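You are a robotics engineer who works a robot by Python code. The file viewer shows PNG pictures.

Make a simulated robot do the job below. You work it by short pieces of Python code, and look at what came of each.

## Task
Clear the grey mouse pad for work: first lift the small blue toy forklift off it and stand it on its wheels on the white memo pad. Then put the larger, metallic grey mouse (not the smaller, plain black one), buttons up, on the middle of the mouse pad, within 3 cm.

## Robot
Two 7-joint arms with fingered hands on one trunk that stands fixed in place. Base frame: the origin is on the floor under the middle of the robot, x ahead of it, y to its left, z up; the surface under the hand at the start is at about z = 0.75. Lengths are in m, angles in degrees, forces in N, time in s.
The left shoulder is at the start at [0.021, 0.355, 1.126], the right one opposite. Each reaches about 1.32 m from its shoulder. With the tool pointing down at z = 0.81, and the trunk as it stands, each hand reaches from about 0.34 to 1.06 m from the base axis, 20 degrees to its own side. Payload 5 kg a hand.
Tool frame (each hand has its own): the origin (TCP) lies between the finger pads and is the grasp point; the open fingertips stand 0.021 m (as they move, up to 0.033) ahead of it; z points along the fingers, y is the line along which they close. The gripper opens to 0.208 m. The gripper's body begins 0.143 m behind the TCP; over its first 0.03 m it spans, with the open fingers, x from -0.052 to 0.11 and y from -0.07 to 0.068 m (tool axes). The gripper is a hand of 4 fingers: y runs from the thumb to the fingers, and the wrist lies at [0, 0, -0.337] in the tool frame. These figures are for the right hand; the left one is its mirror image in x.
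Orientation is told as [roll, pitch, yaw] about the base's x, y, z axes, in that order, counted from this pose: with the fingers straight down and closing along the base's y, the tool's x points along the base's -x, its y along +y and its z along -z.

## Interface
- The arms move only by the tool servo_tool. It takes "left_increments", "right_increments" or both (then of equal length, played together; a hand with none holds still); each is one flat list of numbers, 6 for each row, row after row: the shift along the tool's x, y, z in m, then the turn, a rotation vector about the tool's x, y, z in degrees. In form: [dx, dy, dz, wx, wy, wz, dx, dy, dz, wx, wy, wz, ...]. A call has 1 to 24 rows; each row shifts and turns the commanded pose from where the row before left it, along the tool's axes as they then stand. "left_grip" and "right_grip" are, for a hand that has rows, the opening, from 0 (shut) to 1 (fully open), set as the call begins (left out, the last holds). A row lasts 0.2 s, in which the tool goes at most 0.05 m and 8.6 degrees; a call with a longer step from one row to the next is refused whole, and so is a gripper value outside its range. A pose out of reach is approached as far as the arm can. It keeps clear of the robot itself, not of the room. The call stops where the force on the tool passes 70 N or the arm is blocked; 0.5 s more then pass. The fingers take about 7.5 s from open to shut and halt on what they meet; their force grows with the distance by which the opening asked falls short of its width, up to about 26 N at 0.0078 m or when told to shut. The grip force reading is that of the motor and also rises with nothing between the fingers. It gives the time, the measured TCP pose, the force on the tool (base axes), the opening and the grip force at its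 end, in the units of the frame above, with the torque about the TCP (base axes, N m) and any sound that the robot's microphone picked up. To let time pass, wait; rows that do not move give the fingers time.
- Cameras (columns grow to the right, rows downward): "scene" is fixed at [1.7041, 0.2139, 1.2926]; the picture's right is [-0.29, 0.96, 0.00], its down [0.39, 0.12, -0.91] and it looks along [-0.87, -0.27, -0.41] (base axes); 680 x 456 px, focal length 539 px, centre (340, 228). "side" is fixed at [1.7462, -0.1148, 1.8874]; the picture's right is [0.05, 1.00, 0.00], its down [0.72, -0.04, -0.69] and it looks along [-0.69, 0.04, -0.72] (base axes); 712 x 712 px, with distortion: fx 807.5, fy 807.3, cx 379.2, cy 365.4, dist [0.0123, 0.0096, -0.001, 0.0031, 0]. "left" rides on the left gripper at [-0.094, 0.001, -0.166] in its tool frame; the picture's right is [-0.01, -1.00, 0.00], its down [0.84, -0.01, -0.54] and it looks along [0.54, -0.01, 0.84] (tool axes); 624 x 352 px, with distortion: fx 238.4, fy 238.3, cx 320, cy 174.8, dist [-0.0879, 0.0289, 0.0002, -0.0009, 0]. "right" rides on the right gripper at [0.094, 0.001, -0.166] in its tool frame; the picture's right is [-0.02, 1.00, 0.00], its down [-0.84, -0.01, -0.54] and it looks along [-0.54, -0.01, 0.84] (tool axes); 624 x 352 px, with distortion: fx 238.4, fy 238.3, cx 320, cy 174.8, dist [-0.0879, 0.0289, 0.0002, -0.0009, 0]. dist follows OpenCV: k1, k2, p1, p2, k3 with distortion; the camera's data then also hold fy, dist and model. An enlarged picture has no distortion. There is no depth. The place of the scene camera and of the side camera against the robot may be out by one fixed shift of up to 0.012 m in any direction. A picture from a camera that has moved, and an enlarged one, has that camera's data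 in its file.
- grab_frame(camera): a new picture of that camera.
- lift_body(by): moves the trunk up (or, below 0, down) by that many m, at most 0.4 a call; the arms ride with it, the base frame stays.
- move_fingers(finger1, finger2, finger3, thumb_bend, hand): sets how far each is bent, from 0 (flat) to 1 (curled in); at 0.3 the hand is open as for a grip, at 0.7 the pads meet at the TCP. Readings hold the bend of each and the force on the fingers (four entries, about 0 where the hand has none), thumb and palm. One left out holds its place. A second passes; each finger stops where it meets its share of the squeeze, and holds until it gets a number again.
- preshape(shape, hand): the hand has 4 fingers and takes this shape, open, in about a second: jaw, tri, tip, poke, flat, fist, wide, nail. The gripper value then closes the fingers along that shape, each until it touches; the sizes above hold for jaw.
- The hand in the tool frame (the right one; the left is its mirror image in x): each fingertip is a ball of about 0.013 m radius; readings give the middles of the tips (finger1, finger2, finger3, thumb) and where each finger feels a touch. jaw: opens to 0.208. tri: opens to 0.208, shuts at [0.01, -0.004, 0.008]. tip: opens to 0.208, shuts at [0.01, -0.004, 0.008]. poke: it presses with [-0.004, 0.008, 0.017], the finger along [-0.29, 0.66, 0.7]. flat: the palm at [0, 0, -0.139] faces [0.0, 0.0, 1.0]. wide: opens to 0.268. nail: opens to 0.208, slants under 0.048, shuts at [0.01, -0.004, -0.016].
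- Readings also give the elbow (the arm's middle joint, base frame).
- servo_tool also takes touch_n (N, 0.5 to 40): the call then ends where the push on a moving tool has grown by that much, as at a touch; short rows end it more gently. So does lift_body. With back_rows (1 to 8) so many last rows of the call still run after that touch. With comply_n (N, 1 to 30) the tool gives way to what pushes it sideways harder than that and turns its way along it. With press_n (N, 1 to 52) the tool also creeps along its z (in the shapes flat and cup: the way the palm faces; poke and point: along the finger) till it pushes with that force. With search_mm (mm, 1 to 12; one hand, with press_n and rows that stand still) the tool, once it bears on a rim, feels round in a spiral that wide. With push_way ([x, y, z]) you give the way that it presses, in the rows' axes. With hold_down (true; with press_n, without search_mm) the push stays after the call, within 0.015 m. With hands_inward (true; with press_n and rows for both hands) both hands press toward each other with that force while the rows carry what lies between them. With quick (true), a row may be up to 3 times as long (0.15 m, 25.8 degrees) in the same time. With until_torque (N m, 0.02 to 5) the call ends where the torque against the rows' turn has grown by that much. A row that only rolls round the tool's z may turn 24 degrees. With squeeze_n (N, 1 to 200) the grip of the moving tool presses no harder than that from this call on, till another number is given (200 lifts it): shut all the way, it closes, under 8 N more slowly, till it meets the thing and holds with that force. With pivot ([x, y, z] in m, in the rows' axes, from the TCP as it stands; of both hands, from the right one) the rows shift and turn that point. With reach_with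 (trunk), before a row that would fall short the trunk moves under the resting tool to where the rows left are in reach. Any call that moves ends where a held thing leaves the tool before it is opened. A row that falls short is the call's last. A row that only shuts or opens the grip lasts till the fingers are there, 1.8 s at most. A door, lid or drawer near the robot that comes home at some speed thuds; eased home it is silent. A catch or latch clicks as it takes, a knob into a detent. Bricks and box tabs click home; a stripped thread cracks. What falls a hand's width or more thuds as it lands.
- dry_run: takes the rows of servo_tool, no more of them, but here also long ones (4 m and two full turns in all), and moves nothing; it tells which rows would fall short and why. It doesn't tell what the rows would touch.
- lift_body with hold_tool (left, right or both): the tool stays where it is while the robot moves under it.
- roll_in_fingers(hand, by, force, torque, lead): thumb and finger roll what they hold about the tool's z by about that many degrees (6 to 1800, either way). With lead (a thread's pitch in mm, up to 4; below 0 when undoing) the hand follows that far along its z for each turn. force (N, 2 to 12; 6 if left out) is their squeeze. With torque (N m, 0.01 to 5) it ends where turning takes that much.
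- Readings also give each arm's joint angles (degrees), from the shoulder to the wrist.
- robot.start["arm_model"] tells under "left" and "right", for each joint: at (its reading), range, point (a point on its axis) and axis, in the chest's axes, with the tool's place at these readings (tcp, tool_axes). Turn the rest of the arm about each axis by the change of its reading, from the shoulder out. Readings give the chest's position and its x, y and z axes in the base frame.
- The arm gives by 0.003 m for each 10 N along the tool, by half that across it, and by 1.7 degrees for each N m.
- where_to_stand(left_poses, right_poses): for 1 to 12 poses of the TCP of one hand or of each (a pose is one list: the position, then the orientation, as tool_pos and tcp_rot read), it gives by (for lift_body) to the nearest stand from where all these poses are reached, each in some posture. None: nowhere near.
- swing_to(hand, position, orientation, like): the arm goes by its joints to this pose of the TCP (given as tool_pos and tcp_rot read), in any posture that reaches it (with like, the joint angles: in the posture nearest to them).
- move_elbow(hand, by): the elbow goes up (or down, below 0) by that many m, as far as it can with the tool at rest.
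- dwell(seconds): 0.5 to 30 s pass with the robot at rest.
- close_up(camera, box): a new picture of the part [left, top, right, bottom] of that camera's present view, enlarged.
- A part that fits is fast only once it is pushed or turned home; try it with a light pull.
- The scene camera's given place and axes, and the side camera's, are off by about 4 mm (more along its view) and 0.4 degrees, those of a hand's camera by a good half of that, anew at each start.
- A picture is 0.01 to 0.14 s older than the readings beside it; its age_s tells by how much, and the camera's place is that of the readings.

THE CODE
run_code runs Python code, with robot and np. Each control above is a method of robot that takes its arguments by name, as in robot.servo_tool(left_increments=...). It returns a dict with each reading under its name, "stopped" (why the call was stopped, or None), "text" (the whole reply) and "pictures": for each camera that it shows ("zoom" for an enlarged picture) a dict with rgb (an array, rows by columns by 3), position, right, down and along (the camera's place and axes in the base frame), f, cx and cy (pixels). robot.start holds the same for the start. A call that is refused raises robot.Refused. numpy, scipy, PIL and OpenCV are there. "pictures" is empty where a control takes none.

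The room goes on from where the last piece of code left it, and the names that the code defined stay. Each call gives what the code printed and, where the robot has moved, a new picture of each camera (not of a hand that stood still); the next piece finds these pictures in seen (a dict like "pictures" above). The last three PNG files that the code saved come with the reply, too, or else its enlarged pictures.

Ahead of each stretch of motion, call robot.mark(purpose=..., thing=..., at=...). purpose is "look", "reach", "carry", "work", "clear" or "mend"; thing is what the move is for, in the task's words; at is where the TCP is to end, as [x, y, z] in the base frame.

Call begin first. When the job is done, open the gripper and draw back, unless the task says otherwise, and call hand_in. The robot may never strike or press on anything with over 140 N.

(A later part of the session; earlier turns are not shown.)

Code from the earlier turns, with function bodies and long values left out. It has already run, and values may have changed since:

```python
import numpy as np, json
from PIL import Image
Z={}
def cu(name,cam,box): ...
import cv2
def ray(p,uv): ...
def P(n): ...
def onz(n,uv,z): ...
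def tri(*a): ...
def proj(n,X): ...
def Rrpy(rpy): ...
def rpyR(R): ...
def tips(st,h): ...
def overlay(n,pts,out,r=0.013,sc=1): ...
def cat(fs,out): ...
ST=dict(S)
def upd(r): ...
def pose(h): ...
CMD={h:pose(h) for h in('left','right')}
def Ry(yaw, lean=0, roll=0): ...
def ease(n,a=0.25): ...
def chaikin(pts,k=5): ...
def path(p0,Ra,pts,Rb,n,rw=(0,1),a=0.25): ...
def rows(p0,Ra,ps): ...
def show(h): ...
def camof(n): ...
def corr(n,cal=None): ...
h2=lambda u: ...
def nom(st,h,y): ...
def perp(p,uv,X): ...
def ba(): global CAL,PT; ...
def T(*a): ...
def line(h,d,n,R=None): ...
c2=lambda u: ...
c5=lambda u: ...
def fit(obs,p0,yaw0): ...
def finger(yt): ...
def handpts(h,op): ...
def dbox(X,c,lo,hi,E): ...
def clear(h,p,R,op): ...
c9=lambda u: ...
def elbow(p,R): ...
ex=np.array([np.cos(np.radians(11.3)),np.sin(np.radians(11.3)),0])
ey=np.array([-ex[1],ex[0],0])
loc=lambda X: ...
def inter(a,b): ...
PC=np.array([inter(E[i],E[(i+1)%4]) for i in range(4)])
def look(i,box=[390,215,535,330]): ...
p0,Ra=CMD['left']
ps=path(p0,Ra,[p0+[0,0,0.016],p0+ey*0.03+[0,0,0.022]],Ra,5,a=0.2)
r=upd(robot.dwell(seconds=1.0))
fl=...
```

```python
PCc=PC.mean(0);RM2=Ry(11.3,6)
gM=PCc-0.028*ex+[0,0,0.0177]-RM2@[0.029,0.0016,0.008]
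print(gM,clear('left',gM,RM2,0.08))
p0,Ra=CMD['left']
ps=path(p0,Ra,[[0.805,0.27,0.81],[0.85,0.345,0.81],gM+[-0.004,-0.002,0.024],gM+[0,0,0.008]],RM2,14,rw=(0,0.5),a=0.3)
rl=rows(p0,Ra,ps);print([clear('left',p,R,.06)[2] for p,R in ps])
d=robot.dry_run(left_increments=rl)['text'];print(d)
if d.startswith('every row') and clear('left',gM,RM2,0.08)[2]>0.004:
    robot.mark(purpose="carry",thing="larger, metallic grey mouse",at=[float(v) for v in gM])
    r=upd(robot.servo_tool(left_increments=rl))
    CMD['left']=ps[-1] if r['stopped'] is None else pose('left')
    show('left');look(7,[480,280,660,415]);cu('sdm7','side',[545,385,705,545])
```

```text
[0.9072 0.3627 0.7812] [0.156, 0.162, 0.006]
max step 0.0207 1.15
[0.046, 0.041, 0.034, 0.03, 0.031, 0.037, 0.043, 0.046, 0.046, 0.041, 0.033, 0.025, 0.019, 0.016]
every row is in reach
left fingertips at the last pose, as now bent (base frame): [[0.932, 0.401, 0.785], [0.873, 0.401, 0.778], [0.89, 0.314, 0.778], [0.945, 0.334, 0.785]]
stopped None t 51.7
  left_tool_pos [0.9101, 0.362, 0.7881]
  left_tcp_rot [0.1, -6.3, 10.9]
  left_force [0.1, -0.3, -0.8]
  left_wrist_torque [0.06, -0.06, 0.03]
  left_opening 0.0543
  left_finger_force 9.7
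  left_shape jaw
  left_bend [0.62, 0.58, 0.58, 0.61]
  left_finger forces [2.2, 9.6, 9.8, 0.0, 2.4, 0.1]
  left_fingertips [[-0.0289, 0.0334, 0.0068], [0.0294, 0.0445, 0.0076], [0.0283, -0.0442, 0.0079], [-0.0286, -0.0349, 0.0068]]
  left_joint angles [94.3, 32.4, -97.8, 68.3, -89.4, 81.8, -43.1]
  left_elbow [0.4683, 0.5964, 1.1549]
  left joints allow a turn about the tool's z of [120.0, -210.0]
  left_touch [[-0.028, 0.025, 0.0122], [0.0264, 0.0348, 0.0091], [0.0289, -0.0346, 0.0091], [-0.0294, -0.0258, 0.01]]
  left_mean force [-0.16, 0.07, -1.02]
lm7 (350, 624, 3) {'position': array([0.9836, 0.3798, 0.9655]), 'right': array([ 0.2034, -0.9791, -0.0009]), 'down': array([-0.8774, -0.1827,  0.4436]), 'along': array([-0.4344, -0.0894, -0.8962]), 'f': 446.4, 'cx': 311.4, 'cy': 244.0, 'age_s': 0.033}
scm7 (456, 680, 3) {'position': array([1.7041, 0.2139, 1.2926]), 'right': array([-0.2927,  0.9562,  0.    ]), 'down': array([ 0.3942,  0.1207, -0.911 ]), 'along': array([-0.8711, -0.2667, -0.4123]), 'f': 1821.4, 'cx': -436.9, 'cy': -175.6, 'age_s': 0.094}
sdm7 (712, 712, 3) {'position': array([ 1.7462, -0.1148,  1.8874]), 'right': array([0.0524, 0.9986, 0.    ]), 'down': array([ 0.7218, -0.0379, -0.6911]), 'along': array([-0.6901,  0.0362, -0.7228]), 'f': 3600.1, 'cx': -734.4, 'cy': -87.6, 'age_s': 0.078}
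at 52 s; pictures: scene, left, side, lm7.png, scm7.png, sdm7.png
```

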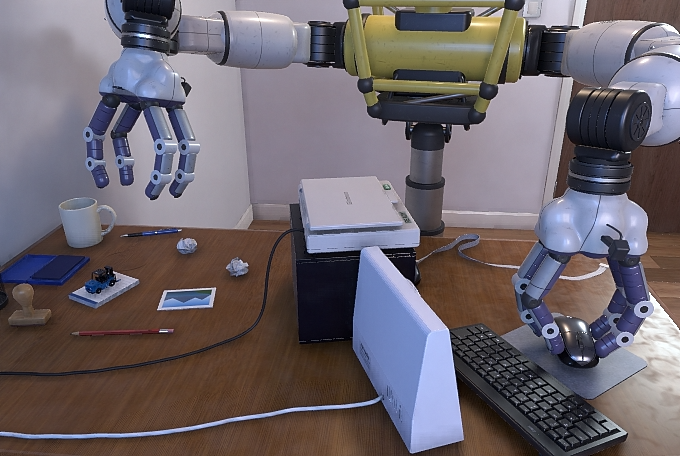

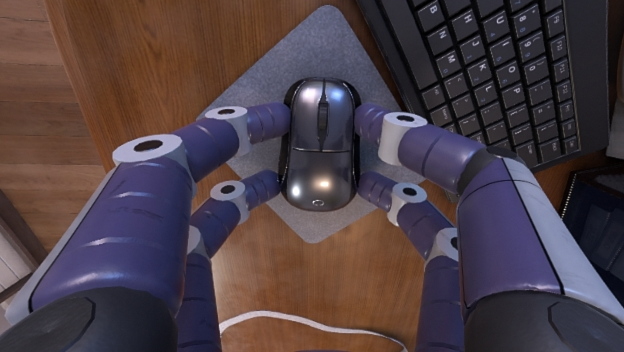

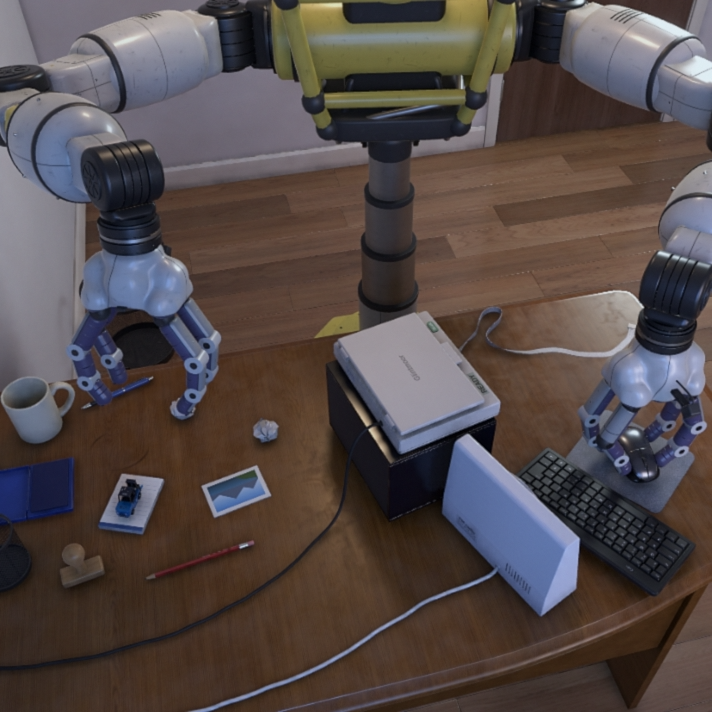

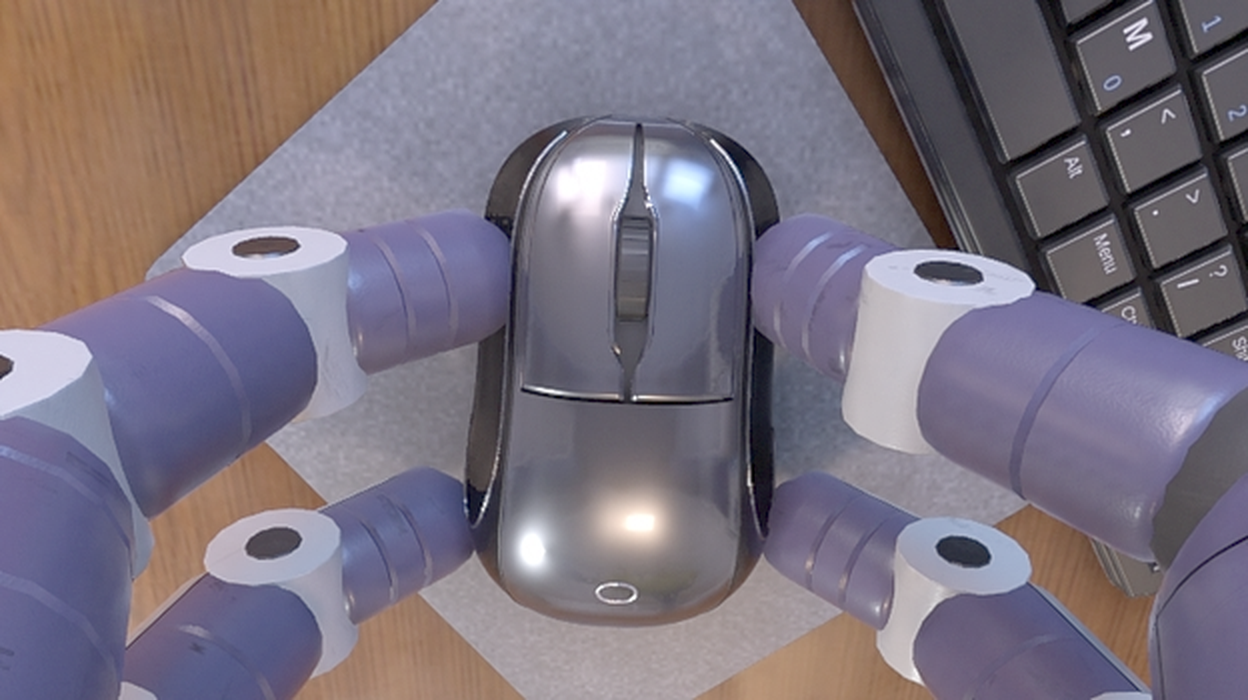

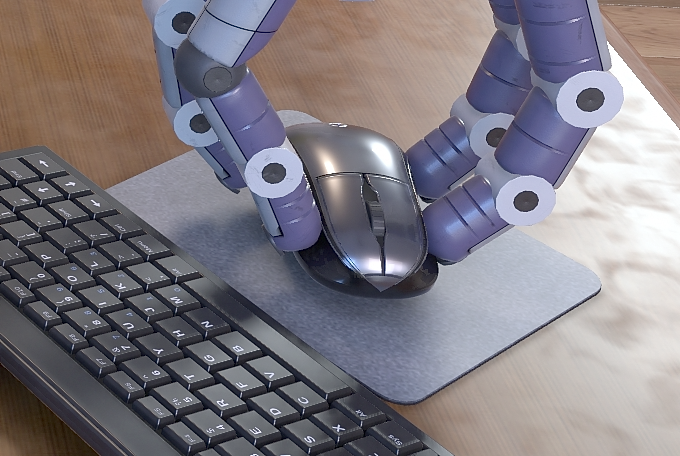

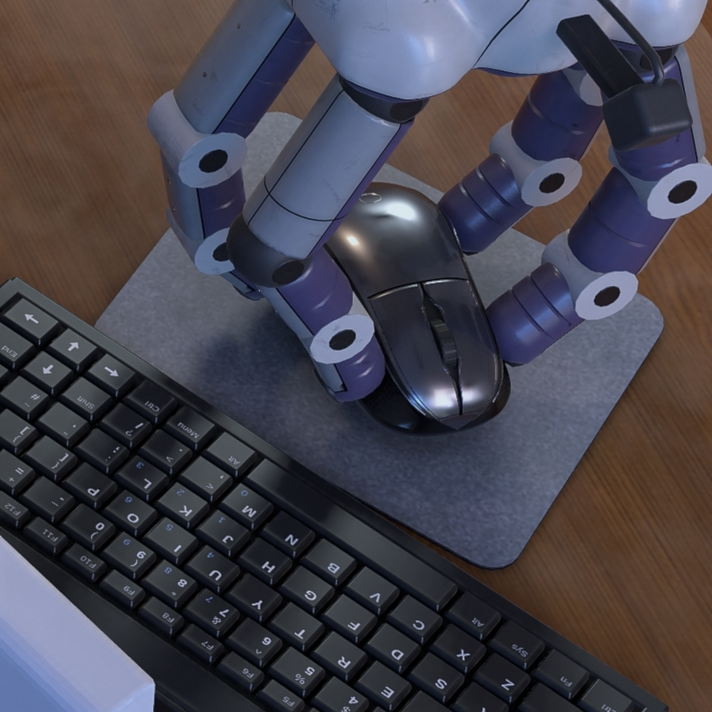

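```python
p0,Ra=CMD['left'];dz=np.cumsum([.002,.002,.0015,.001,.001,.001,.001,.001,.001])
ps=[(p0+np.array([-0.004,0.003,0])*min(1,(i+1)/2)-[0,0,z],Ra) for i,z in enumerate(dz)]
r=upd(robot.servo_tool(left_increments=rows(p0,Ra,ps),touch_n=2.5));show('left')
CMD['left']=ps[-1] if r['stopped'] is None else pose('left')
if r['stopped'] is not None and ST['left_tool_pos'][2]<0.7845:
    robot.mark(purpose="clear",thing="larger, metallic grey mouse",at=[0.80,0.39,0.95])
    r=upd(robot.servo_tool(left_increments=[0]*6,left_grip=0.385));show('left')
look(8,[480,280,660,415])
```

```text
max step 0.0032 0.0
stopped stopped in row 9 (left hand): the force on the tool changed by as much as was asked; the commanded pose now lies on the row's line, as far along as the tool got t 54.1
  left_tool_pos [0.9055, 0.3645, 0.7799]
  left_tcp_rot [-0.2, -6.2, 11.0]
  left_force [0.5, -0.3, 0.9]
  left_wrist_torque [0.01, -0.1, 0.06]
  left_opening 0.0541
  left_finger_force 10.0
  left_shape jaw
  left_bend [0.62, 0.58, 0.58, 0.61]
  left_finger forces [2.4, 9.8, 9.7, 0.1, 2.6, 0.1]
  left_fingertips [[-0.029, 0.0338, 0.0069], [0.0294, 0.0445, 0.0076], [0.0283, -0.0442, 0.0079], [-0.0286, -0.0349, 0.0068]]
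  left_joint angles [93.7, 33.1, -97.8, 69.2, -89.6, 81.3, -42.8]
  left_elbow [0.469, 0.6038, 1.144]
  left joints allow a turn about the tool's z of [130.0, -210.0]
  left_touch [[-0.0285, 0.0259, 0.0129], [0.0273, 0.0359, 0.0086], [0.0291, -0.0341, 0.0095], [-0.0296, -0.027, 0.0105]]
  left_mean force [-0.16, 0.07, -1.02]
stopped None t 55.4
  left_tool_pos [0.9053, 0.3645, 0.7801]
  left_tcp_rot [0.0, -5.9, 10.9]
  left_force [-0.4, 0.4, 0.2]
  left_wrist_torque [-0.02, 0.02, 0.0]
  left_opening 0.0812
  left_finger_force 0.1
  left_shape jaw
  left_bend [0.55, 0.55, 0.53, 0.55]
  left_finger forces [0.0, 0.2, 0.3, 0.0, 0.0, 0.0]
  left_fingertips [[-0.0288, 0.0521, 0.0083], [0.0292, 0.0527, 0.0082], [0.029, -0.0555, 0.0075], [-0.0295, -0.0535, 0.0068]]
  left_joint angles [93.7, 33.0, -97.8, 69.0, -89.4, 81.5, -43.0]
  left_elbow [0.469, 0.6038, 1.144]
  left joints allow a turn about the tool's z of [130.0, -210.0]
  left_touch [[-0.0285, 0.0259, 0.0129], [0.0273, 0.0359, 0.0086], [0.0291, -0.0341, 0.0095], [-0.0296, -0.027, 0.0105]]
  left_mean force [-0.07, 0.1, 0.82]
lm8 (350, 624, 3) {'position': array([0.9817, 0.3809, 0.9556]), 'right': array([ 0.2043, -0.9789,  0.0022]), 'down': array([-0.8746, -0.1816,  0.4496]), 'along': array([-0.4396, -0.0938, -0.8932]), 'f': 446.4, 'cx': 311.4, 'cy': 244.0, 'age_s': 0.046}
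scm8 (456, 680, 3) {'position': array([1.7041, 0.2139, 1.2926]), 'right': array([-0.2927,  0.9562,  0.    ]), 'down': array([ 0.3942,  0.1207, -0.911 ]), 'along': array([-0.8711, -0.2667, -0.4123]), 'f': 1821.4, 'cx': -436.9, 'cy': -175.6, 'age_s': 0.073}
at 55 s; pictures: scene, left, side, lm8.png, scm8.png
```

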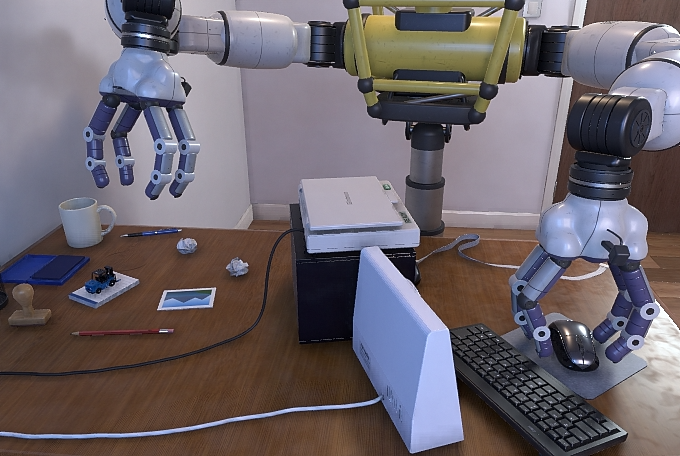

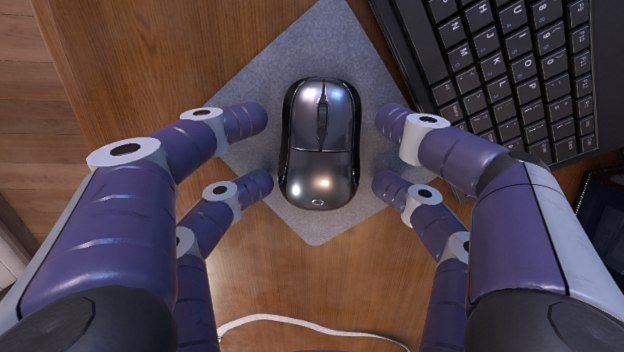

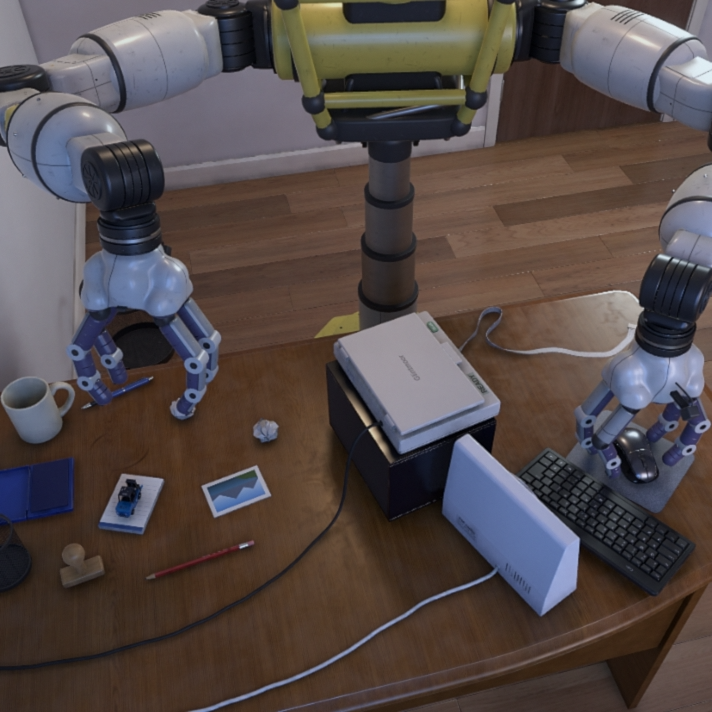

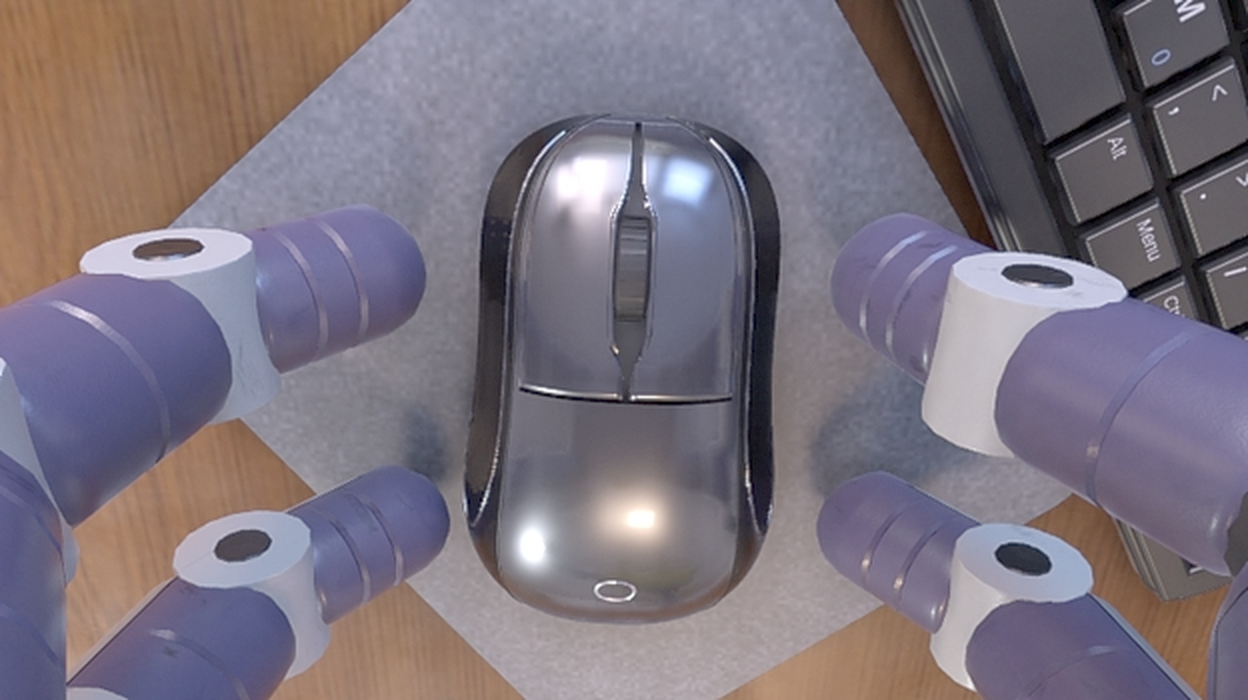

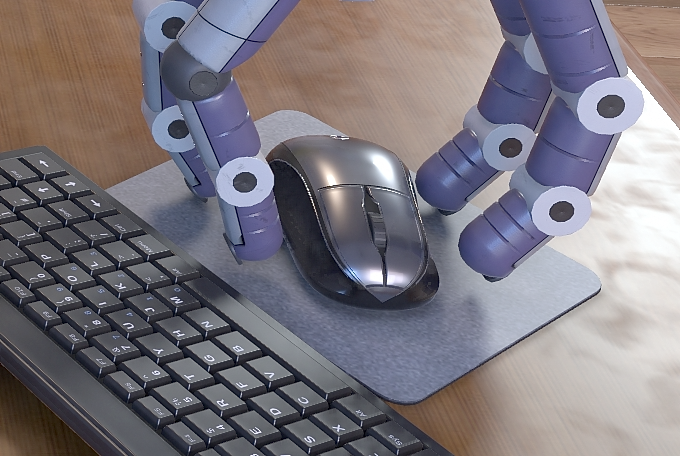

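```python
p0,Ra=CMD['left']
ps=path(p0,Ra,[p0+ey*0.003+[0,0,0.11],[0.81,0.38,0.95]],Ra,10)
robot.mark(purpose="clear",thing="larger, metallic grey mouse",at=[0.81,0.38,0.95])
r=upd(robot.servo_tool(left_increments=rows(p0,Ra,ps),left_grip=0.44));CMD['left']=ps[-1];print(r['stopped'],r['left_tool_pos'])
cu('sdE','side',[545,385,705,545]);cu('scE','scene',[480,295,660,415]);cu('sdF','side',[80,455,180,555]);cu('scF','scene',[250,160,520,350])
cat(['sdE.png','scE.png'],'a.png');cat(['sdF.png','scF.png'],'b.png')
n=robot.grab_frame(camera='side')['pictures']['side']['rgb']
Image.fromarray(((n.astype(float)+Z['side0']['rgb'])/2).astype('uint8')).save('c.png')
```

```text
max step 0.0271 0.0
None [0.8112, 0.3806, 0.9507]
sdE (712, 712, 3) {'position': array([ 1.7462, -0.1148,  1.8874]), 'right': array([0.0524, 0.9986, 0.    ]), 'down': array([ 0.7218, -0.0379, -0.6911]), 'along': array([-0.6901,  0.0362, -0.7228]), 'f': 3600.1, 'cx': -734.4, 'cy': -87.6, 'age_s': 0.099}
scE (456, 680, 3) {'position': array([1.7041, 0.2139, 1.2926]), 'right': array([-0.2927,  0.9562,  0.    ]), 'down': array([ 0.3942,  0.1207, -0.911 ]), 'along': array([-0.8711, -0.2667, -0.4123]), 'f': 2037.1, 'cx': -528.9, 'cy': -251.8, 'age_s': 0.115}
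sdF (712, 712, 3) {'position': array([ 1.7462, -0.1148,  1.8874]), 'right': array([0.0524, 0.9986, 0.    ]), 'down': array([ 0.7218, -0.0379, -0.6911]), 'along': array([-0.6901,  0.0362, -0.7228]), 'f': 5742.2, 'cx': 2131.0, 'cy': -638.0, 'age_s': 0.099}
scF (456, 680, 3) {'position': array([1.7041, 0.2139, 1.2926]), 'right': array([-0.2927,  0.9562,  0.    ]), 'down': array([ 0.3942,  0.1207, -0.911 ]), 'along': array([-0.8711, -0.2667, -0.4123]), 'f': 1294.2, 'cx': 232.0, 'cy': 163.2, 'age_s': 0.115}
at 58 s; pictures: scene, left, side, a.png, b.png, c.png
```

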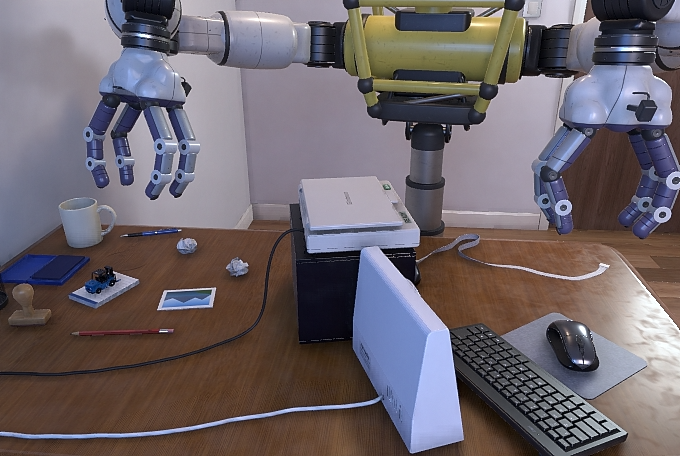

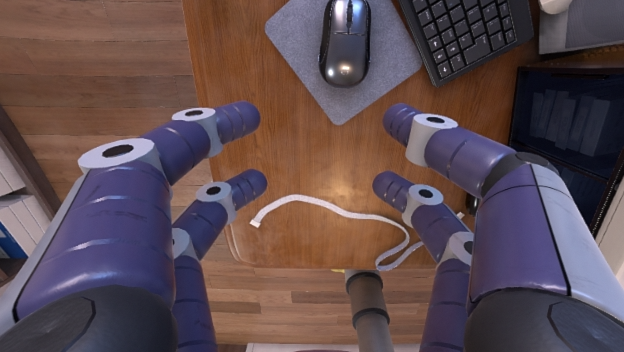

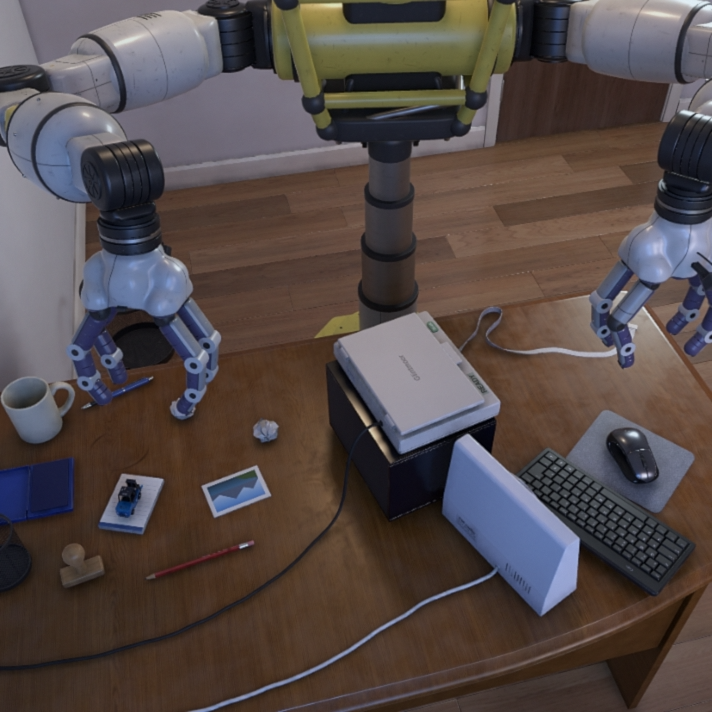

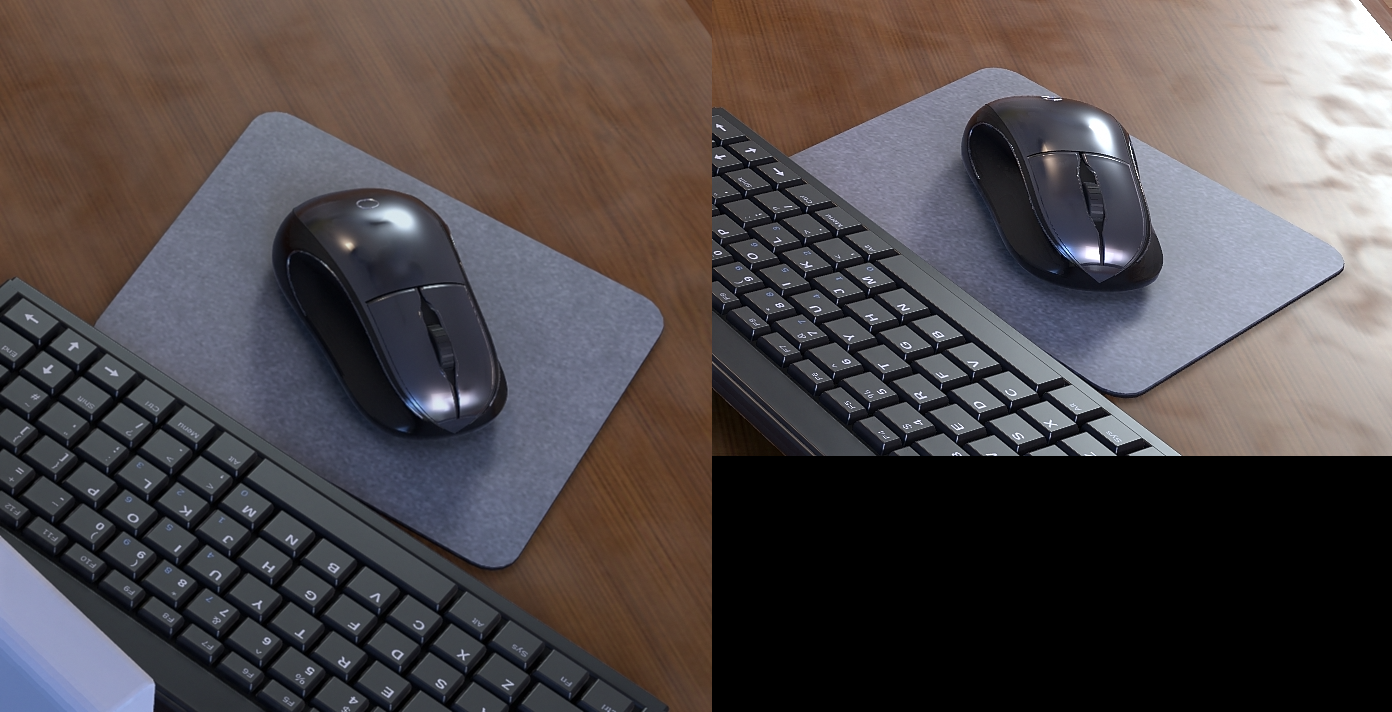

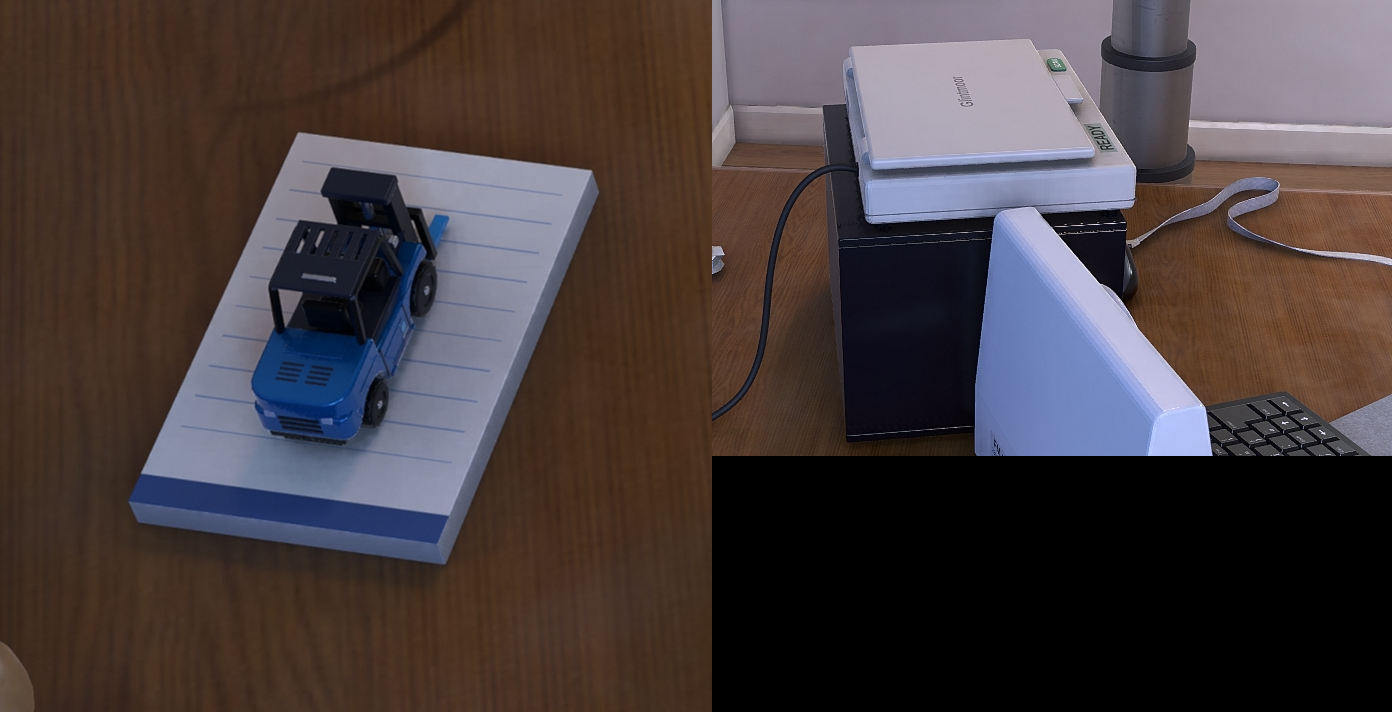

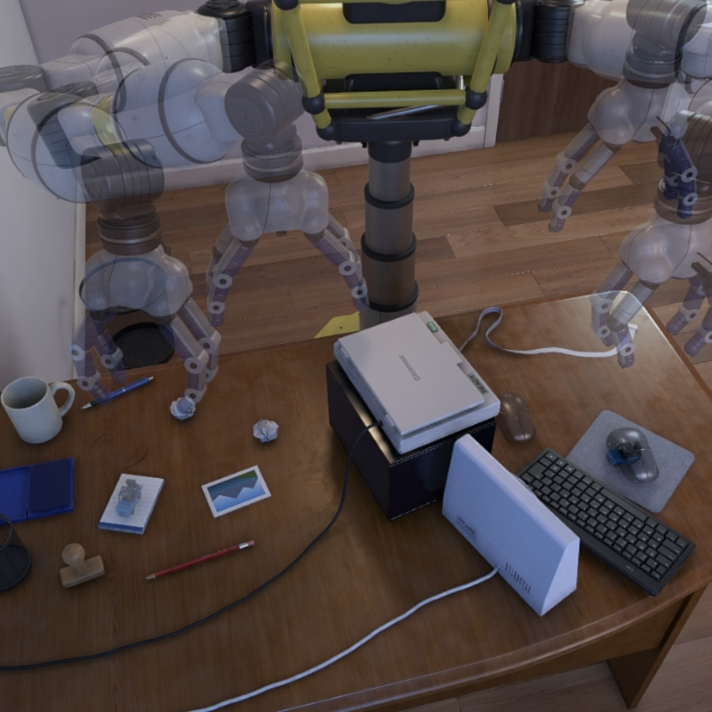

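```python
sp_,_=T(('sdE',(419,286)),('scE',(370,153)));no,_=T(('sdE',(456,432)),('scE',(390,282)))
a=no-sp_;a[2]=0;a/=np.linalg.norm(a);c=sp_-0.009*a
print(c,PCc,np.linalg.norm((c-PCc)[:2]))
```

```text
[0.9064 0.3679 0.7896] [0.9069 0.3643 0.7525] 0.0036022873894735203
at 58 s; pictures: none, as the robot has not moved
```

Request:
hand_in()

```text
Handed in.
```

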